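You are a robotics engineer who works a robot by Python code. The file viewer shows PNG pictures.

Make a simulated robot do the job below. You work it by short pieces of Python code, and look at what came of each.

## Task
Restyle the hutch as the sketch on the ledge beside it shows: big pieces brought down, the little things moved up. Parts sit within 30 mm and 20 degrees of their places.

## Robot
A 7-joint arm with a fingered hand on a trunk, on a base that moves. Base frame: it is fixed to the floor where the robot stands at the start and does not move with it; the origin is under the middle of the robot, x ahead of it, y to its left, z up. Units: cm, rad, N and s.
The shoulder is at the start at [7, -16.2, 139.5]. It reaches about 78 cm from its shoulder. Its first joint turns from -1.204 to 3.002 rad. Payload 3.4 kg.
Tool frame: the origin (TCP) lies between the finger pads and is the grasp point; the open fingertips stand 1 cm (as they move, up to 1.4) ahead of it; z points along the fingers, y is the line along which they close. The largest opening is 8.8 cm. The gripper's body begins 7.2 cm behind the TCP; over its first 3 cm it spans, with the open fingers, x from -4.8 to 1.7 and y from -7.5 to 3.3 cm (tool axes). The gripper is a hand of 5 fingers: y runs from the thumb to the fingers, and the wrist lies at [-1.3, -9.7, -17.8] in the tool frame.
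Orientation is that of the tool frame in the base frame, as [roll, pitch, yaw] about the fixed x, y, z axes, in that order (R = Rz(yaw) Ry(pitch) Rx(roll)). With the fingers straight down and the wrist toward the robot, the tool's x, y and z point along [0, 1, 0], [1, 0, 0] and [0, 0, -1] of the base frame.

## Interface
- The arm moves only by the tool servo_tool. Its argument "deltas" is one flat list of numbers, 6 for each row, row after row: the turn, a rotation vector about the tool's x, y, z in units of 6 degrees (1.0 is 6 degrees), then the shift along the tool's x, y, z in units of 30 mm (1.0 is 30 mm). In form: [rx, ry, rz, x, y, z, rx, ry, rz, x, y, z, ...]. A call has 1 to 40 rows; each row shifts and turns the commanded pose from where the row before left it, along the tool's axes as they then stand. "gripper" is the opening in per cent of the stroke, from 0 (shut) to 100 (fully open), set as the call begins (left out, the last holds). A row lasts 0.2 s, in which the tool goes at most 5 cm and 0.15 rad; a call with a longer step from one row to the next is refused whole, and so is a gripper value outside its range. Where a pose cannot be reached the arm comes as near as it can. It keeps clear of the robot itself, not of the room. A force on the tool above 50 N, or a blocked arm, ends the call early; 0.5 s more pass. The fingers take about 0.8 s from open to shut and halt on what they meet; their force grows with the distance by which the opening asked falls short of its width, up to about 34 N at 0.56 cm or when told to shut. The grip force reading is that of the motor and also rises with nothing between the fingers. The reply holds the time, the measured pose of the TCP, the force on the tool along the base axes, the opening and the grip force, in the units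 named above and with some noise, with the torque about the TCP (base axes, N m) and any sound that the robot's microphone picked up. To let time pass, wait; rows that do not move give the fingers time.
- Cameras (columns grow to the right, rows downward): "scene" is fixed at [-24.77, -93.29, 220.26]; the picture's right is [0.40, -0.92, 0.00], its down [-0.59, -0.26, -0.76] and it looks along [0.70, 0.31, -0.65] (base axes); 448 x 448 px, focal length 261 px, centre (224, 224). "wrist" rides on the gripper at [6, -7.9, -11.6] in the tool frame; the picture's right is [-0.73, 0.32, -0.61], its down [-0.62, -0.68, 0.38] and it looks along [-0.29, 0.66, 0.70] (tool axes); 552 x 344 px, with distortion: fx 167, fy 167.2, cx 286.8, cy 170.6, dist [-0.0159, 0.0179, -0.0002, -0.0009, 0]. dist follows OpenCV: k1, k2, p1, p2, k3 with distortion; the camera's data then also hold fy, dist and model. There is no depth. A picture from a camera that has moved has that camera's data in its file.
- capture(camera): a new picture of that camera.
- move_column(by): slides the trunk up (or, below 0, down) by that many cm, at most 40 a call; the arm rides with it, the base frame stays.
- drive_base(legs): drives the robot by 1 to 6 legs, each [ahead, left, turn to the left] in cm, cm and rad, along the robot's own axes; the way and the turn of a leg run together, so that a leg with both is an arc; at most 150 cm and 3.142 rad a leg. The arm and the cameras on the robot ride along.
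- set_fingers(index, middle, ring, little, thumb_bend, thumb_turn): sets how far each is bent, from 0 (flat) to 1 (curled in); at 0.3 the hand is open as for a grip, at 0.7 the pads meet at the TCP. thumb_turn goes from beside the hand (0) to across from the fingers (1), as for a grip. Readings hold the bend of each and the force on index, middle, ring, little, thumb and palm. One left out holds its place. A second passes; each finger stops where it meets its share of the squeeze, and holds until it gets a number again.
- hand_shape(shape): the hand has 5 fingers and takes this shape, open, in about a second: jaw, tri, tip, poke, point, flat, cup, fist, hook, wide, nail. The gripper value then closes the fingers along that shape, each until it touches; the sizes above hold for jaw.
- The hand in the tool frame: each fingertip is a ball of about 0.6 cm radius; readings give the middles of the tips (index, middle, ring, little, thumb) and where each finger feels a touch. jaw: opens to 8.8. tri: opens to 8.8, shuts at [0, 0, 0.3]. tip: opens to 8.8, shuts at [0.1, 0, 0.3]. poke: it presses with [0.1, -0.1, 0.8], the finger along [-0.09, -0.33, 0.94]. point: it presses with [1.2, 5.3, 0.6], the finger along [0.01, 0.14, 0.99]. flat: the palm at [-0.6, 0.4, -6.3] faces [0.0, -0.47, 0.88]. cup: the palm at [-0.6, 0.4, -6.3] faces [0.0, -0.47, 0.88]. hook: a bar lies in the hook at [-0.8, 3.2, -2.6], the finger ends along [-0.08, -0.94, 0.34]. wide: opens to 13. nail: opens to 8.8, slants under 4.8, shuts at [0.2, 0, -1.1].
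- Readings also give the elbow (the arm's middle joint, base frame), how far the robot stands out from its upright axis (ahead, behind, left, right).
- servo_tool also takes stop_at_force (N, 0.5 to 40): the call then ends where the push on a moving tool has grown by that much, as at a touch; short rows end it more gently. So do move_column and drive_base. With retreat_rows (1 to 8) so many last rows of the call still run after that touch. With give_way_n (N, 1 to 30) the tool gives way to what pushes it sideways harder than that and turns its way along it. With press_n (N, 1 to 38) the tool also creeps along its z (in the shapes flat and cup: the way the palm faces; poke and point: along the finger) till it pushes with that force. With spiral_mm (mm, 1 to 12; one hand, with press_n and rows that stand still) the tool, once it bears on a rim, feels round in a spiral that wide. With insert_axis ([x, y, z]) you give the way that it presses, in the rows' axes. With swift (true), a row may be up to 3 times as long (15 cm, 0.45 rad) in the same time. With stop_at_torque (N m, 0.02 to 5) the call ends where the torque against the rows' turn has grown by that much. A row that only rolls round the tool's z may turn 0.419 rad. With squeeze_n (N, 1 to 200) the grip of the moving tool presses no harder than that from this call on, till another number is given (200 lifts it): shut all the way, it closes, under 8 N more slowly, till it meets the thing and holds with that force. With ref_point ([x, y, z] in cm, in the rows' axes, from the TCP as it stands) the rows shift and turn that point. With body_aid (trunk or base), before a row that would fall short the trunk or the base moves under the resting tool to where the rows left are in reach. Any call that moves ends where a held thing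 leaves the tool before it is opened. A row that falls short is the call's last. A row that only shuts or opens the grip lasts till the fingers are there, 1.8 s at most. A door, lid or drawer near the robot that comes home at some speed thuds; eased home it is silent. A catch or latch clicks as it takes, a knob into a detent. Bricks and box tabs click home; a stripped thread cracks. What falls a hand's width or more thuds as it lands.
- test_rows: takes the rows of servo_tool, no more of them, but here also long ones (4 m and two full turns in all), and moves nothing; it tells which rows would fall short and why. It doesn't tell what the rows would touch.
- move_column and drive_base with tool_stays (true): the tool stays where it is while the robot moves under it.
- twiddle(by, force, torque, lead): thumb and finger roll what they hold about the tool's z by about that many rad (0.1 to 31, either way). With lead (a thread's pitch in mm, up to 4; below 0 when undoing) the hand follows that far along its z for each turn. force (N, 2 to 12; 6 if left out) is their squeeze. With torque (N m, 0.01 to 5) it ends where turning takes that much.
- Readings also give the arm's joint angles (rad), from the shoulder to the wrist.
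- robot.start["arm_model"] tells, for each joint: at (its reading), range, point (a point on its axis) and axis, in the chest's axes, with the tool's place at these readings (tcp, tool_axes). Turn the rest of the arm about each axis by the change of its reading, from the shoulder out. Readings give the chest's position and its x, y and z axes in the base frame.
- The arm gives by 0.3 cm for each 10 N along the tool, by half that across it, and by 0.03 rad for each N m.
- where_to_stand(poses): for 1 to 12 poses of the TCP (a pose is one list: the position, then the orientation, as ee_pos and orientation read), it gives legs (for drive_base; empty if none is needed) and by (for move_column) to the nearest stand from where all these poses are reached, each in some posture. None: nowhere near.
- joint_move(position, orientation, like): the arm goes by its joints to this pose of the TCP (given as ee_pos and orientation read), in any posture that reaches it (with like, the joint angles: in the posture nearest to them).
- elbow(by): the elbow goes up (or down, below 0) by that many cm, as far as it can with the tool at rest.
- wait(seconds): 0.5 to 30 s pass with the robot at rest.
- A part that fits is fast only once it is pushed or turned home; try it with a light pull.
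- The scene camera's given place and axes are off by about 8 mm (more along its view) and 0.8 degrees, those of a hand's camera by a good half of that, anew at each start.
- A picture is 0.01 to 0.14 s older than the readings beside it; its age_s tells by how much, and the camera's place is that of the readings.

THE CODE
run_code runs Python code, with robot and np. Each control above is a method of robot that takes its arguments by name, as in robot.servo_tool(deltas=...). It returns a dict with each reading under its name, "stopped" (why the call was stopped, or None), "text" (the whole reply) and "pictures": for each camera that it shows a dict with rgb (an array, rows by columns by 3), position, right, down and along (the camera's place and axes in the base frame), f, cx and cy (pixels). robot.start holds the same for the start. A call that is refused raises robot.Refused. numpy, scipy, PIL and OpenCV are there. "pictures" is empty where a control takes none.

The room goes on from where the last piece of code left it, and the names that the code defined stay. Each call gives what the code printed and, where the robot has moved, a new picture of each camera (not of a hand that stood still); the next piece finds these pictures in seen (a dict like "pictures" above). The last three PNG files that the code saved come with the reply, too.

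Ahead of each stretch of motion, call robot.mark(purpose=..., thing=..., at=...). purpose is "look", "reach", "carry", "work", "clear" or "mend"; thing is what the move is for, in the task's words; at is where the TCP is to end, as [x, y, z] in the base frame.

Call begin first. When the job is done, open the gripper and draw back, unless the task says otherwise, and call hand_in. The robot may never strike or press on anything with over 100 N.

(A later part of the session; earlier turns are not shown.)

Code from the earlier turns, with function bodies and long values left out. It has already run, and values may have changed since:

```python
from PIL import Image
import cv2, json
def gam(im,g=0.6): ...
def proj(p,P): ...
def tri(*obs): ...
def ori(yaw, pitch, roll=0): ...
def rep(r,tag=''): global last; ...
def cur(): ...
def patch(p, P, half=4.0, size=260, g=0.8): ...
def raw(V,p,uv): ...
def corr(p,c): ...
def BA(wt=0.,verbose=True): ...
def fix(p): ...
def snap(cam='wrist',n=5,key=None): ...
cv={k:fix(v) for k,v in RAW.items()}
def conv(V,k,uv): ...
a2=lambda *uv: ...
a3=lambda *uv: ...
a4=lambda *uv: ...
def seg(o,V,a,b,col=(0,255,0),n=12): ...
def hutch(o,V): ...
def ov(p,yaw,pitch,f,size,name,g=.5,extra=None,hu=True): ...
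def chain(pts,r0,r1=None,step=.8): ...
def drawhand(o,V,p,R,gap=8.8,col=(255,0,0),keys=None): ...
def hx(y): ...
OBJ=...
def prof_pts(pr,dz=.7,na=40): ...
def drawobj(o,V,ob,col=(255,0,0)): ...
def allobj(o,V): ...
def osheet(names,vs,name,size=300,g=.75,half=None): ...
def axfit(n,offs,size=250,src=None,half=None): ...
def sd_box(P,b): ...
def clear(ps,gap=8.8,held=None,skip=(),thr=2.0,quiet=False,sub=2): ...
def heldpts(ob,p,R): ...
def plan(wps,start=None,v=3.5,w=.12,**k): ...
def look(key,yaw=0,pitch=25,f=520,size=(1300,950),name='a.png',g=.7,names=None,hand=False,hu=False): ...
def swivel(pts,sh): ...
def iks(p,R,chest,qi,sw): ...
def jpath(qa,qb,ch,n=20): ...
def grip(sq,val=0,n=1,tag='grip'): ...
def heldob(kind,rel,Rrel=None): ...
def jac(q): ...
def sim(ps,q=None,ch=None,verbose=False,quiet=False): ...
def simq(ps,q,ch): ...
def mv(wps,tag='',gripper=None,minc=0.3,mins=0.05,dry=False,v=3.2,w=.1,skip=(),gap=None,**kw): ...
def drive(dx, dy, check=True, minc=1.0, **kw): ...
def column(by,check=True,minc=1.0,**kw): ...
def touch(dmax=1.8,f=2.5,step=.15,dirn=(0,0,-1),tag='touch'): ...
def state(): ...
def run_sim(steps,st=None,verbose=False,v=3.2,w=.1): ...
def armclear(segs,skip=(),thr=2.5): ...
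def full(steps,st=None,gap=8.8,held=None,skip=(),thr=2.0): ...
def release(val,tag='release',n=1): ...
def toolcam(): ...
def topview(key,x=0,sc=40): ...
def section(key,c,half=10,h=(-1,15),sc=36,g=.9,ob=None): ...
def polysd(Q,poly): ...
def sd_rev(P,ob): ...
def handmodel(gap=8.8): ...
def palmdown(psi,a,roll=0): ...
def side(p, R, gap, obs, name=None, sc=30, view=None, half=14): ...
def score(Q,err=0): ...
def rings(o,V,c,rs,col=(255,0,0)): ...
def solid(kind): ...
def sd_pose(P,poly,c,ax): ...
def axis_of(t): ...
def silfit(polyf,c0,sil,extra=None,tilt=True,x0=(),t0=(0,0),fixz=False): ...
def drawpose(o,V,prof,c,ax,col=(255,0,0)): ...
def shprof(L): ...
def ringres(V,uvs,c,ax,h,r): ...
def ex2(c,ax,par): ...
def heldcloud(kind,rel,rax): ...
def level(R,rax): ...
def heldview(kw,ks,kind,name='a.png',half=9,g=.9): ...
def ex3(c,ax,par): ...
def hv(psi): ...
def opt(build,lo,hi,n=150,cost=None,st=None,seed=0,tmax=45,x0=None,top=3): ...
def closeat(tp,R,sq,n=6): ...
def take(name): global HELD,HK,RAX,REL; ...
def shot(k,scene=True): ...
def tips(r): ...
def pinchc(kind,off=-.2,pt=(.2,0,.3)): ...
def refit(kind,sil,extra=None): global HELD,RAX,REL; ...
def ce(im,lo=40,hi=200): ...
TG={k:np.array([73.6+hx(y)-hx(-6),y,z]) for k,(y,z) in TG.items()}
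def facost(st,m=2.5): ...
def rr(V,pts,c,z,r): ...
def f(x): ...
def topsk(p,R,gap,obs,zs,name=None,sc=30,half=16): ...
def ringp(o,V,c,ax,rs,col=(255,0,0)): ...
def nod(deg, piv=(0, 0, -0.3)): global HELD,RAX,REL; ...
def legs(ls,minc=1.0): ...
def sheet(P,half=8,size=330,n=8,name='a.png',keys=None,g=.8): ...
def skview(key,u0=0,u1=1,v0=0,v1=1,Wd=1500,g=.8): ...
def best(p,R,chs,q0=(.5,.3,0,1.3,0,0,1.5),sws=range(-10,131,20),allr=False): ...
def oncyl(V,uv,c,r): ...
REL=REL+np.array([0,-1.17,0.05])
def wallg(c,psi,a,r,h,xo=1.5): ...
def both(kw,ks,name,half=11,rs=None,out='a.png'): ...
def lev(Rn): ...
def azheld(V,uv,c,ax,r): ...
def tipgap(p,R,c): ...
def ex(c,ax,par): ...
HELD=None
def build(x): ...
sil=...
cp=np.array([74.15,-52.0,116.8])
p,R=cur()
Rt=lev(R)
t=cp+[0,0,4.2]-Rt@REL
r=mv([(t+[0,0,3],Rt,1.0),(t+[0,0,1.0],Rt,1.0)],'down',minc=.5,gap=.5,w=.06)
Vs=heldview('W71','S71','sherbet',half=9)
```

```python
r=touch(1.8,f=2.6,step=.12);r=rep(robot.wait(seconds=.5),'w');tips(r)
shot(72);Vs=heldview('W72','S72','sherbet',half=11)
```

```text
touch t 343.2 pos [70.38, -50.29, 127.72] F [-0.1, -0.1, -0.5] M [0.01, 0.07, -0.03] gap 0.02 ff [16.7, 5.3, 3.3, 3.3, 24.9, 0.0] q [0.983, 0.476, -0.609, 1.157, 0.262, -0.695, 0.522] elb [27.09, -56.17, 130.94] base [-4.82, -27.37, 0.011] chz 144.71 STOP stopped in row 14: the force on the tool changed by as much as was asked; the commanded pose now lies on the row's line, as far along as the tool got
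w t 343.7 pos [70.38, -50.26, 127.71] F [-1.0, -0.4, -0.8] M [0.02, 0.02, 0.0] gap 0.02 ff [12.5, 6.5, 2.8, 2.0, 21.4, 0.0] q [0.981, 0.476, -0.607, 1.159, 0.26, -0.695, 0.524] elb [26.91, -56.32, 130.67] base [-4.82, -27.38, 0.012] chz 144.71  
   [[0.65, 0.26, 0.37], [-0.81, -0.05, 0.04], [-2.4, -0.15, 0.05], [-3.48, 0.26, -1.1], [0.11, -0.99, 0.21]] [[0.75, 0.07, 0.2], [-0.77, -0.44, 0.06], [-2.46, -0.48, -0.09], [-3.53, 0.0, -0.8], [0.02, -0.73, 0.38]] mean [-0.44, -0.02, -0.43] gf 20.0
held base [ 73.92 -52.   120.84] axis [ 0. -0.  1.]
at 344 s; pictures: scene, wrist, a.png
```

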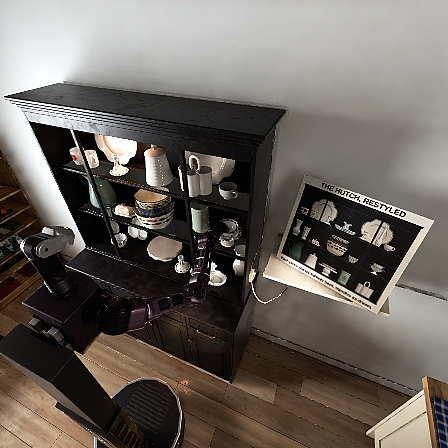

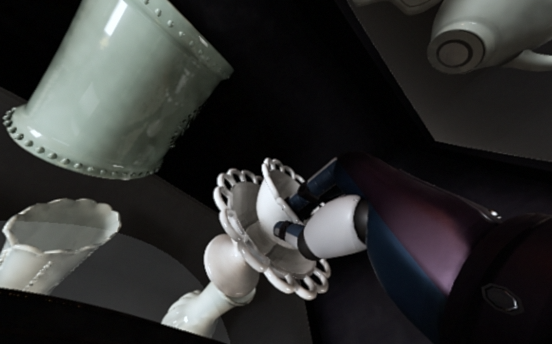

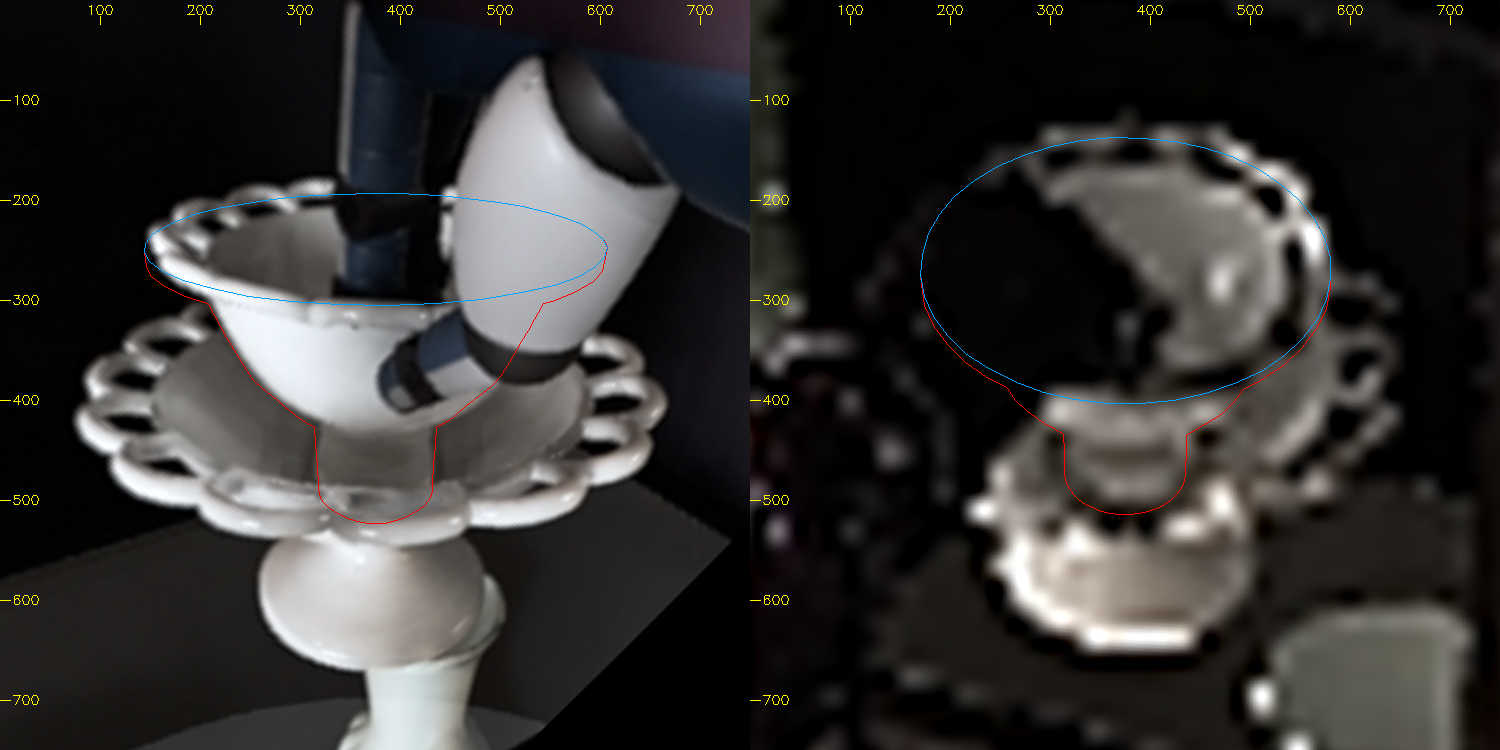

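```python
robot.mark(purpose='clear',thing='small lace bowl',at=[54,-48,136])
r=release(12);tips(r);shot(73,False)
r=release(38);tips(r);HELD=None
OBJ['sherbet']=('sherbet',74.1,-52.0,120.95)
shot(74);Vs=both('W74','S74','sherbet',half=11)
p0,R0=cur()
d=np.array([-.66,0,.75]);O=[side(p0+d*s_,R0,3.4,[OBJ['compote'],OBJ['sherbet']],sc=22,half=11) for s_ in (0,1.8,3.6)]
Image.fromarray(np.hstack(O)).save('b.png')
```

```text
release t 344.9 pos [70.36, -50.42, 127.6] F [0.9, 0.7, 0.8] M [0.02, -0.01, 0.02] gap 1.03 ff [0.0, 0.1, 0.1, 0.0, 0.0, 0.0] q [0.979, 0.478, -0.607, 1.159, 0.26, -0.691, 0.524] elb [26.91, -56.32, 130.67] base [-4.82, -27.37, 0.012] chz 144.71  
   [[0.54, 1.25, 0.33], [-0.88, 1.03, 0.29], [-2.23, 1.18, 0.0], [-3.55, 1.27, -1.07], [0.05, -1.29, 0.35]] None mean [-0.19, -0.11, -0.18] gf 0.0
release t 345.8 pos [70.37, -50.42, 127.6] F [-0.3, -0.8, 0.1] M [0.02, 0.01, 0.03] gap 3.16 ff [0.0, 0.0, 0.0, 0.0, 0.1, 0.0] q [0.979, 0.478, -0.607, 1.159, 0.26, -0.691, 0.524] elb [26.91, -56.32, 130.67] base [-4.82, -27.37, 0.012] chz 144.71  
   [[0.52, 2.19, 0.24], [-0.97, 2.3, 0.29], [-2.32, 2.41, 0.07], [-3.59, 2.48, -0.99], [0.04, -2.33, 0.3]] None mean [-0.12, 0.04, 0.16] gf 0.0
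at 346 s; pictures: scene, wrist, a.png, b.png
```

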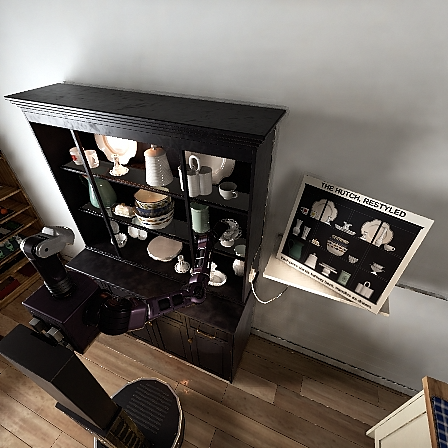

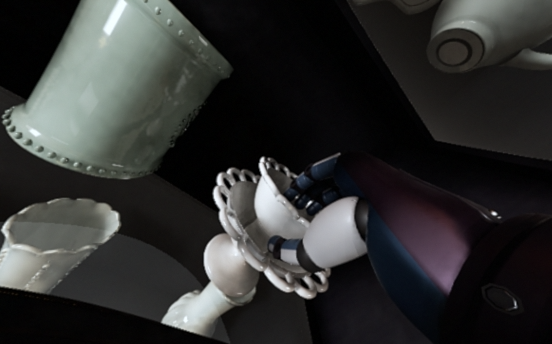

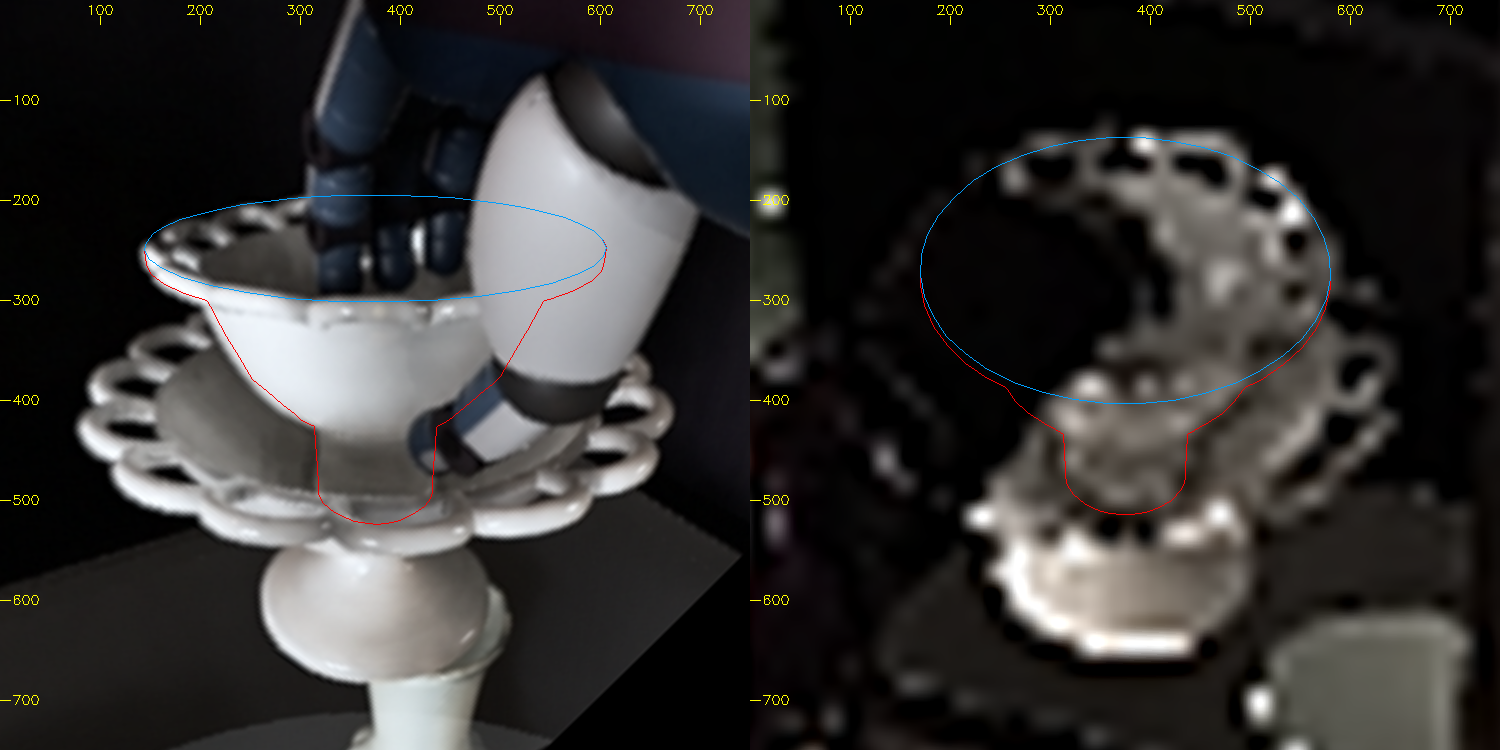

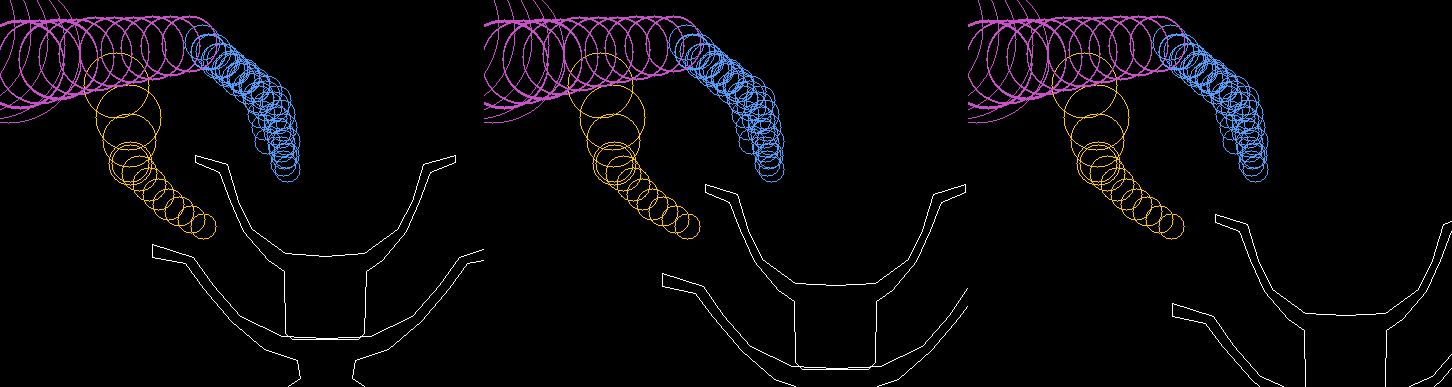

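```python
sheet([85,24,93.5],half=11,size=400,n=12,name='a.png',keys=[k for k in cv if k[0]=='W'],g=1.0)
sheet([74.9,-11.8,157],half=14,size=400,n=12,name='b.png',keys=[k for k in cv if k[0]=='W'],g=.9)
```

```text
['W7', 'W5', 'W17', 'W18', 'W19', 'W39', 'W40', 'W67', 'W38', 'W66', 'W21', 'W22', 'W23', 'W14', 'W15', 'W16', 'W20', 'W13', 'W37', 'W41', 'W65', 'W12', 'W68', 'W6', 'W4', 'W36', 'W60', 'W64', 'W42', 'W3', 'W63', 'W62', 'W44', 'W11', 'W43', 'W61', 'W10', 'W47', 'W2', 'W48', 'W0', 'W1']
['W11', 'W10', 'W2', 'W3', 'W46', 'W0', 'W60', 'W64', 'W20', 'W45', 'W68', 'W47', 'W65', 'W1']
at 346 s; pictures: a.png, b.png
```

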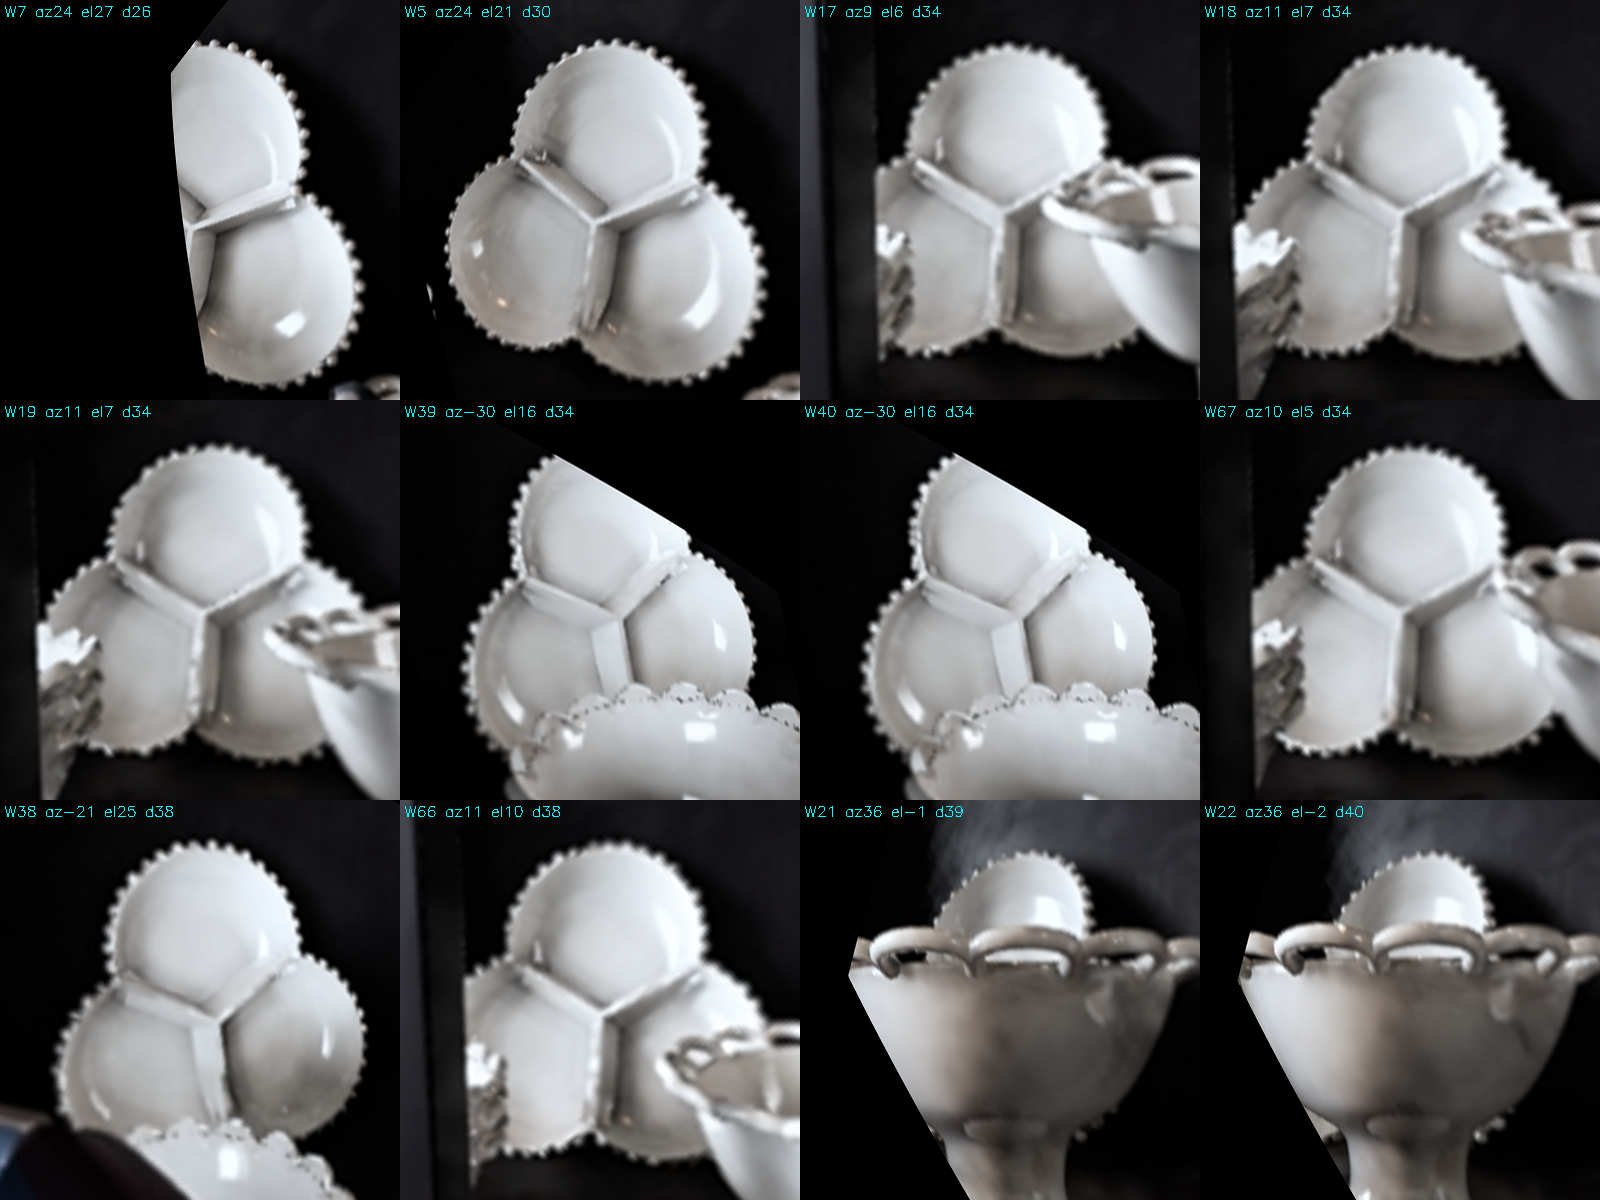

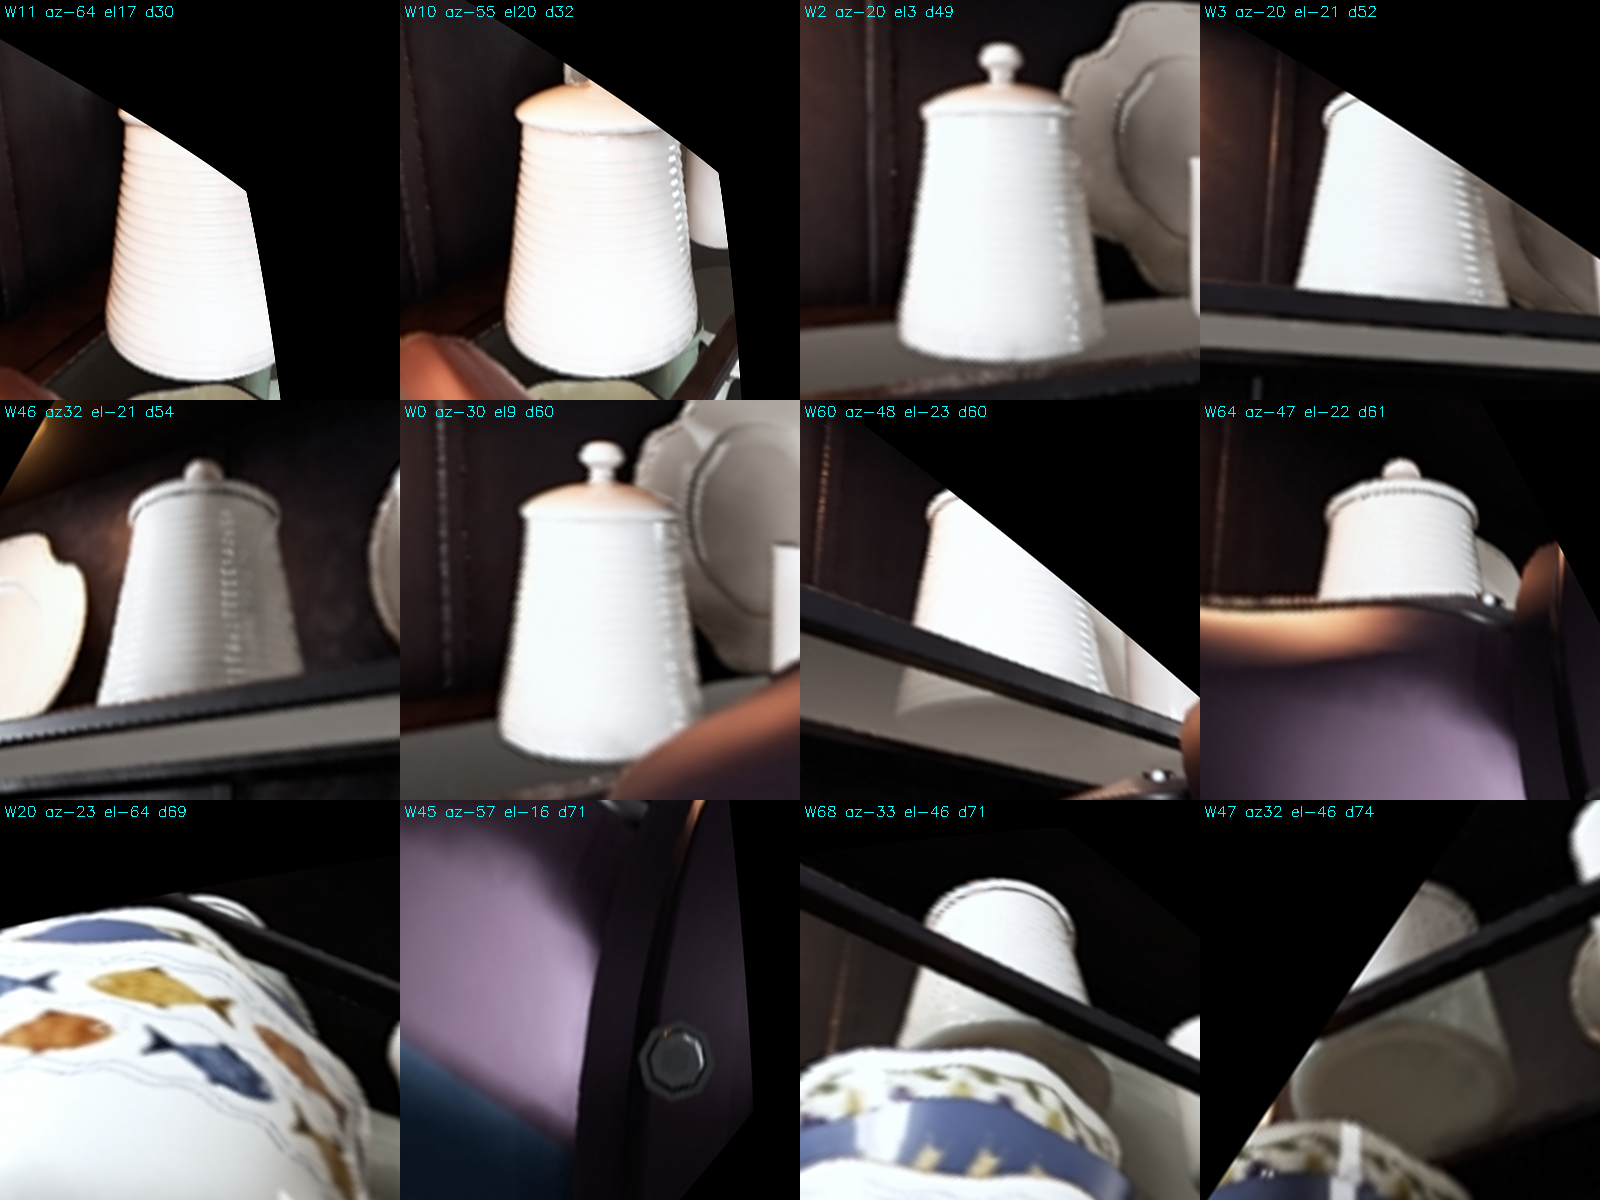

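```python
PV={k:patch(cv[k],[85,24,93.5],11,400,1.) for k in ('W5','W39','W38','W18','W7')}
pts={'cen':{'W5':(196,228),'W39':(220,220),'W38':(218,222),'W18':(200,213)},'ul':{'W5':(120,155),'W39':(125,178),'W38':(118,186),'W18':(113,160)},'ur':{'W5':(300,185),'W39':(288,150),'W38':(298,160),'W18':(303,163)},'dn':{'W5':(183,335),'W18':(198,325),'W38':(228,325)},'top':{'W5':(212,42),'W38':(207,44),'W18':(211,46)}}
RP={}
for n,d in pts.items(): RP[n],e=tri(*[(PV[k],uv) for k,uv in d.items()]);print(n,RP[n],e)
nrm=np.cross(RP['ur']-RP['ul'],RP['dn']-RP['cen']);nrm/=np.linalg.norm(nrm);nrm*=-np.sign(nrm[0]);print('normal',nrm,np.degrees(np.arcsin(nrm[2])))
def planeview(key,c,n,half=11,size=700,off=0,g=1.):
    u=np.array([0,0,1.])-n*n[2] if abs(n[2])<.9 else np.array([1.,0,0])-n*n[0];u/=np.linalg.norm(u);w=np.cross(u,n)
    A,B=np.meshgrid(np.linspace(-half,half,size),np.linspace(half,-half,size));P=c+n*off+A[...,None]*w+B[...,None]*u
    uv=proj(cv[key],P.reshape(-1,3)).reshape(size,size,2).astype(np.float32);o=cv2.remap(gam(cv[key]['rgb'],g),uv[...,0],uv[...,1],cv2.INTER_CUBIC)
    for i in range(-int(half)+int(half)%2,int(half)+1,2):
        X=int((i+half)/2/half*(size-1));cv2.line(o,(X,0),(X,size),(0,120,0),1);cv2.line(o,(0,X),(size,X),(0,120,0),1);cv2.putText(o,str(i),(X+2,12),0,.45,(255,255,0),1);cv2.putText(o,str(-i),(2,X-2),0,.45,(255,255,0),1)
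    cv2.putText(o,key,(40,size-8),0,.6,(0,255,255),1);return o
Image.fromarray(np.vstack([np.hstack([planeview(k,RP['cen'],nrm) for k in ks]) for ks in (('W5','W38'),('W39','W19'))])).save('a.png')
```

```text
cen [83.4  23.61 92.78] [0.25, 0.09, 0.05, 0.24]
ul [84.31 28.7  95.57] [0.16, 0.07, 0.18, 0.12]
ur [84.33 18.43 95.56] [0.17, 0.29, 0.22, 0.08]
dn [81.65 23.51 87.3 ] [0.25, 0.22, 0.12]
top [ 85.41  23.49 101.87] [0.04, 0.08, 0.06]
normal [-0.95 -0.    0.3 ] 17.712622199601086
at 346 s; pictures: a.png
```

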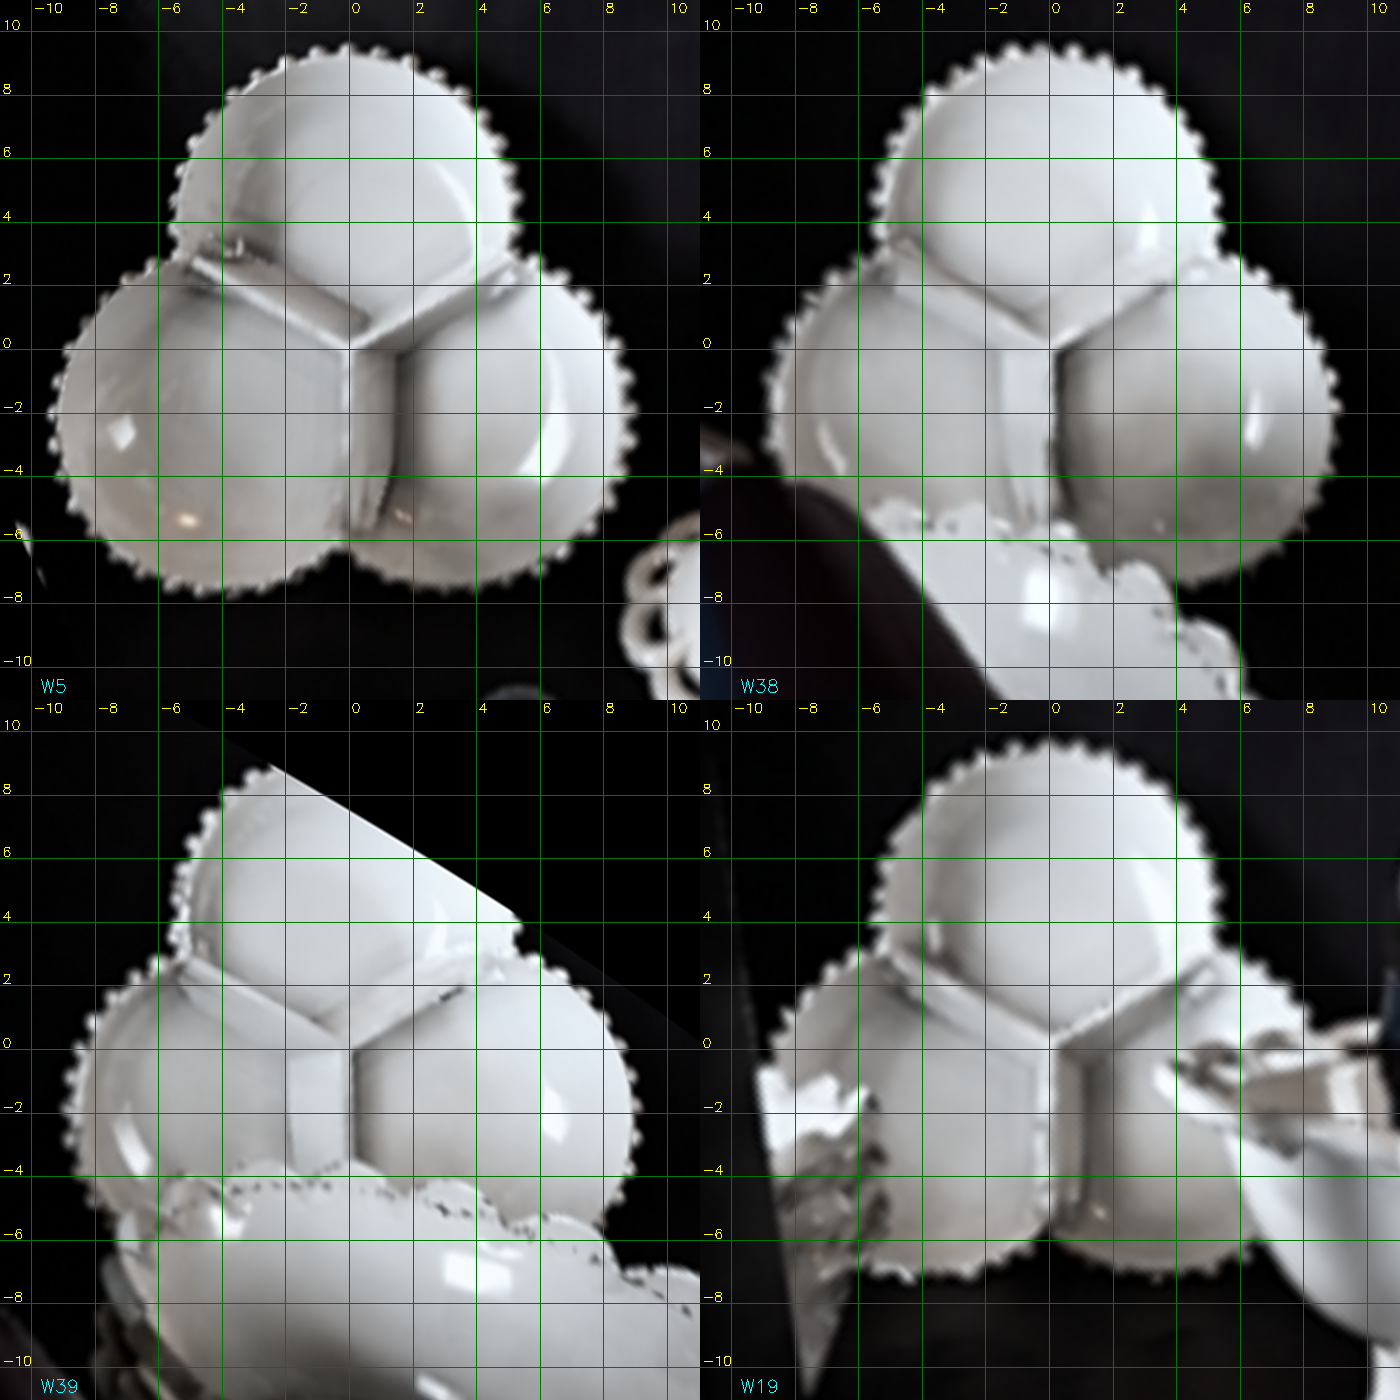

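```python
jm=np.array([74.9,-11.8,147.75]);OBJ['jar']=('jar',*jm)
p0,R0=cur();d=np.array([-.66,0,.75])
OUT=[(p0+d*4.5,R0,1.3),(p0+d*4.5+[-7,1,2],palmdown(0,48),2.6)]
def jg(c,yaw,pit,h=13.5,ah=1.9): R=ori(yaw,pit);return np.array(c)+[0,0,h]-hv(yaw)*ah,R
g,Rg=jg(jm,20,3);t,Rt=jg(TG['jar'],12,3)
o1=topsk(g,Rg,13,[OBJ['jar'],OBJ['t1']],[161.5,157.5],sc=24);o2=topsk(t,Rt,12.5,[('jar',*TG['jar']),OBJ['stand']],[100,96,86.3],sc=24)
o3=topsk(g,Rg,10.2,[OBJ['jar'],OBJ['t1']],[161.5,157.5],sc=24)
Image.fromarray(np.hstack([o1[:,150:650],o3[:,150:650],o2[:,100:700]])).save('a.png')
def build(x):
    bx,by,yw,e1,x1,y1,z1=x
    g,Rg=jg(jm,yw,3)
    S=[('arm',OUT+[((x1,y1,z1),ori(yw,3))])]
    if abs(e1)>3: S+=[('elbow',e1)]
    return S+[('base',[bx+4.8,by+27.4,0]),('arm',[(g-hv(yw)*14,Rg),(g,Rg)])]
x=opt(build,[-5,-2,12,-8,50,-52,140],[3,18,30,8,54,-42,161],n=150,cost=lambda x,s:.02*(abs(x[3])>3),tmax=45)
```

```text
0.156 [  3.   16.3  30.    4.3  50.9 -52.  140. ] 0.18 {'lim': 0.19, 'j': 6.0, 'sig': 8.49, 'j2': 0.9, 'j6': -0.69, 'j4': 1.16, 'step': 0.15} [ 1.32  0.58 -0.36  1.38  0.39 -1.05  1.83]
0.156 [  1.4  18.   30.    4.2  51.3 -51.7 140. ] 0.18 {'lim': 0.26, 'j': 6.0, 'sig': 8.49, 'j2': 0.9, 'j6': -0.69, 'j4': 1.16, 'step': 0.15} [ 1.36  0.57 -0.36  1.25  0.42 -0.97  1.77]
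0.156 [  0.6  18.   30.    6.5  50.7 -52.  140. ] 0.18 {'lim': 0.25, 'j': 4.0, 'sig': 8.49, 'j2': 0.98, 'j6': -0.69, 'j4': 1.16, 'step': 0.15} [ 1.4   0.59 -0.45  1.2   0.45 -0.92  1.81]
150 tries
at 346 s; pictures: a.png
```

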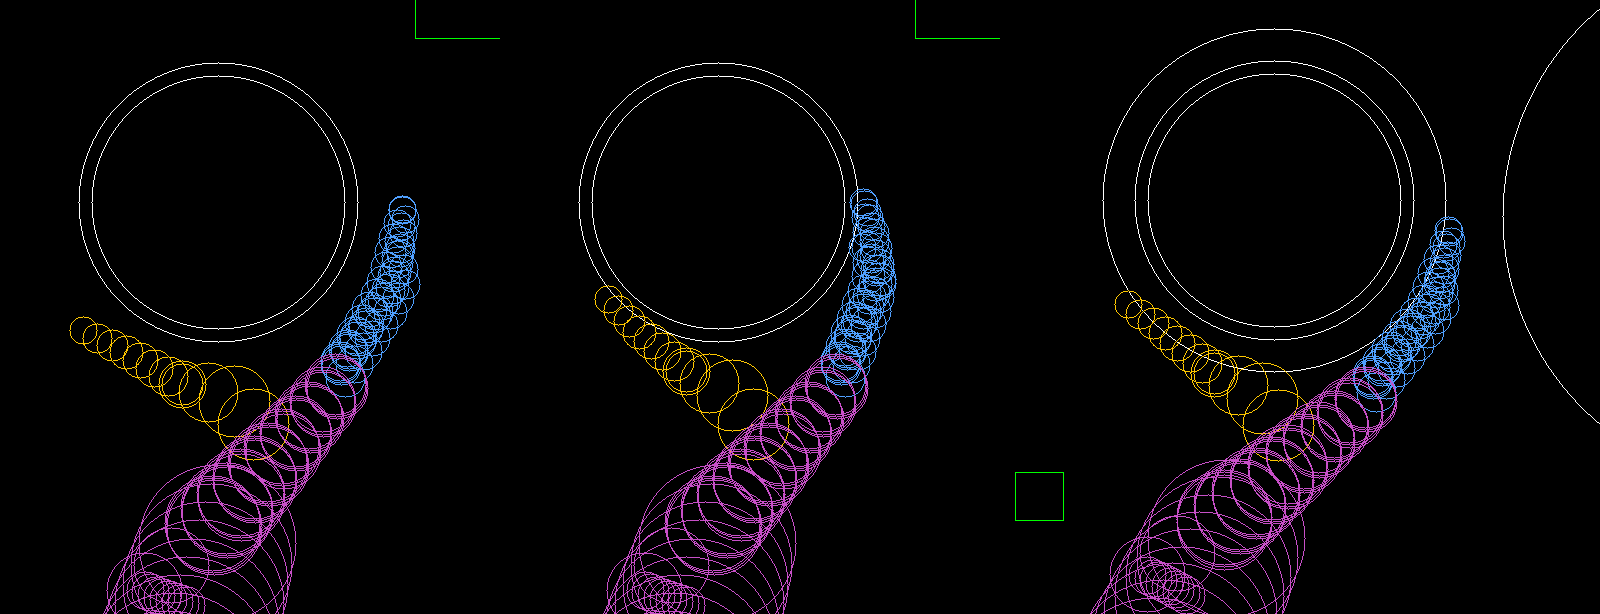

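```python
x=[1.5,16,28,5,51,-52,140];S=build(x);s=full(S,gap=13,skip=('sherbet','compote'))
mv(S[0][1],'out',skip=('sherbet',),gap=3.3)
shot(75)
robot.mark(purpose='reach',thing='lidded jar',at=[73.2,-12.7,161.2])
r=rep(robot.hand_shape(shape='wide'),'wide');SHAPE='wide'
r=rep(robot.elbow(by=5),'elbow')
legs([(0,25),(6.3,18.4)])
g,Rg=jg(jm,28,3)
mv([(g-hv(28)*17+[0,0,-4],Rg),(g-hv(28)*10,Rg,2.2)],'pre',gap=13,gripper=100)
shot(76);Vs=both('W76','S76','jar',half=13)
look('W75',yaw=0,pitch=25,f=520,name='b.png',names=['compote','sherbet','crock'],hu=False)
look('W76',yaw=-10,pitch=18,f=480,name='c.png',names=['jar','t1','t2','t3','cup'],hu=False)
```

```text
arm {'lim': 0.26, 'j': 4.0, 'sig': 8.49, 'j2': 0.65, 'j6': -0.69, 'j4': 1.16, 'step': 0.15} err 0 step 0.15 end [ 0.39  0.17  0.2   2.26  0.11 -1.14  1.57] sw 5
 elbow [ 0.37  0.66 -0.13  2.26  0.01 -1.11  2.2 ] sw 38
 arm {'lim': 0.18, 'j': 6.0, 'sig': 10.55, 'j2': 0.87, 'j6': -1.03, 'j4': 1.32, 'step': 0.11} err 0 step 0.11 end [ 1.35  0.54 -0.38  1.32  0.32 -1.03  1.86] sw 30
score 0.18 {'lim': 0.18, 'j': 6.0, 'sig': 8.49, 'j2': 0.87, 'j6': -0.69, 'j4': 1.16, 'step': 0.15}
clear(24 rows): []
clear(16 rows): []
clear(14 rows): [(1.2, 'o:jar', 'thumb', 13)]
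forearm: []
clear(24 rows): [(1.1, 'o:compote', 'thumb', 0)]
  joints 0.18 {'lim': 0.26, 'j': 4.0, 'sig': 8.49, 'j2': 0.65, 'j6': -0.69, 'j4': 1.16, 'step': 0.15} step 0.15
out t 351.7 pos [51.18, -51.92, 140.06] F [-1.0, 0.4, 0.1] M [-0.02, -0.01, 0.01] gap 3.19 ff [0.0, 0.1, 0.0, 0.1, 0.1, 0.0] q [0.386, 0.234, 0.169, 2.253, 0.093, -1.133, 1.639] elb [16.28, -51.46, 117.9] base [-4.82, -27.37, 0.012] chz 144.75  
wide t 352.6 pos [51.18, -51.91, 140.06] F [0.3, 0.2, -0.2] M [-0.04, 0.03, 0.01] gap 12.82 ff [0.1, 0.0, 0.0, 0.0, 0.1, 0.0] q [0.386, 0.234, 0.169, 2.253, 0.093, -1.133, 1.639] elb [16.21, -51.09, 117.77] base [-4.82, -27.37, 0.012] chz 144.75  
elbow t 353.7 pos [51.15, -51.97, 140.16] F [-0.2, -0.4, 0.5] M [0.02, -0.01, 0.03] gap 12.94 ff [0.0, 0.0, 0.0, 0.0, 0.1, 0.1] q [0.379, 0.688, -0.14, 2.253, -0.007, -1.11, 2.225] elb [13.95, -62.87, 123.17] base [-4.82, -27.37, 0.012] chz 144.55  
clear(24 rows): []
drive t 357.4 pos [57.46, -8.98, 140.12] F [-0.3, 0.5, 0.4] M [0.01, -0.02, 0.02] gap 12.94 ff [0.0, 0.0, 0.0, 0.0, 0.1, 0.0] q [0.377, 0.688, -0.136, 2.253, 0.003, -1.11, 2.224] elb [20.6, -20.13, 123.47] base [1.31, 15.36, 0.006] chz 144.6  
clear(12 rows): []
  joints 0.22 {'lim': 0.22, 'j': 6.0, 'sig': 10.66, 'j2': 0.98, 'j6': -1.11, 'j4': 1.68, 'step': 0.11} step 0.11
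pre t 360.6 pos [64.47, -17.43, 161.19] F [-0.1, -0.2, 0.2] M [-0.02, -0.06, -0.01] gap 12.94 ff [0.0, 0.0, 0.0, 0.1, 0.1, 0.1] q [1.203, 0.792, -0.272, 1.688, 0.494, -1.203, 1.909] elb [30.47, -22.17, 139.1] base [1.31, 15.36, 0.006] chz 144.67
at 361 s; pictures: scene, wrist, a.png, b.png, c.png
```

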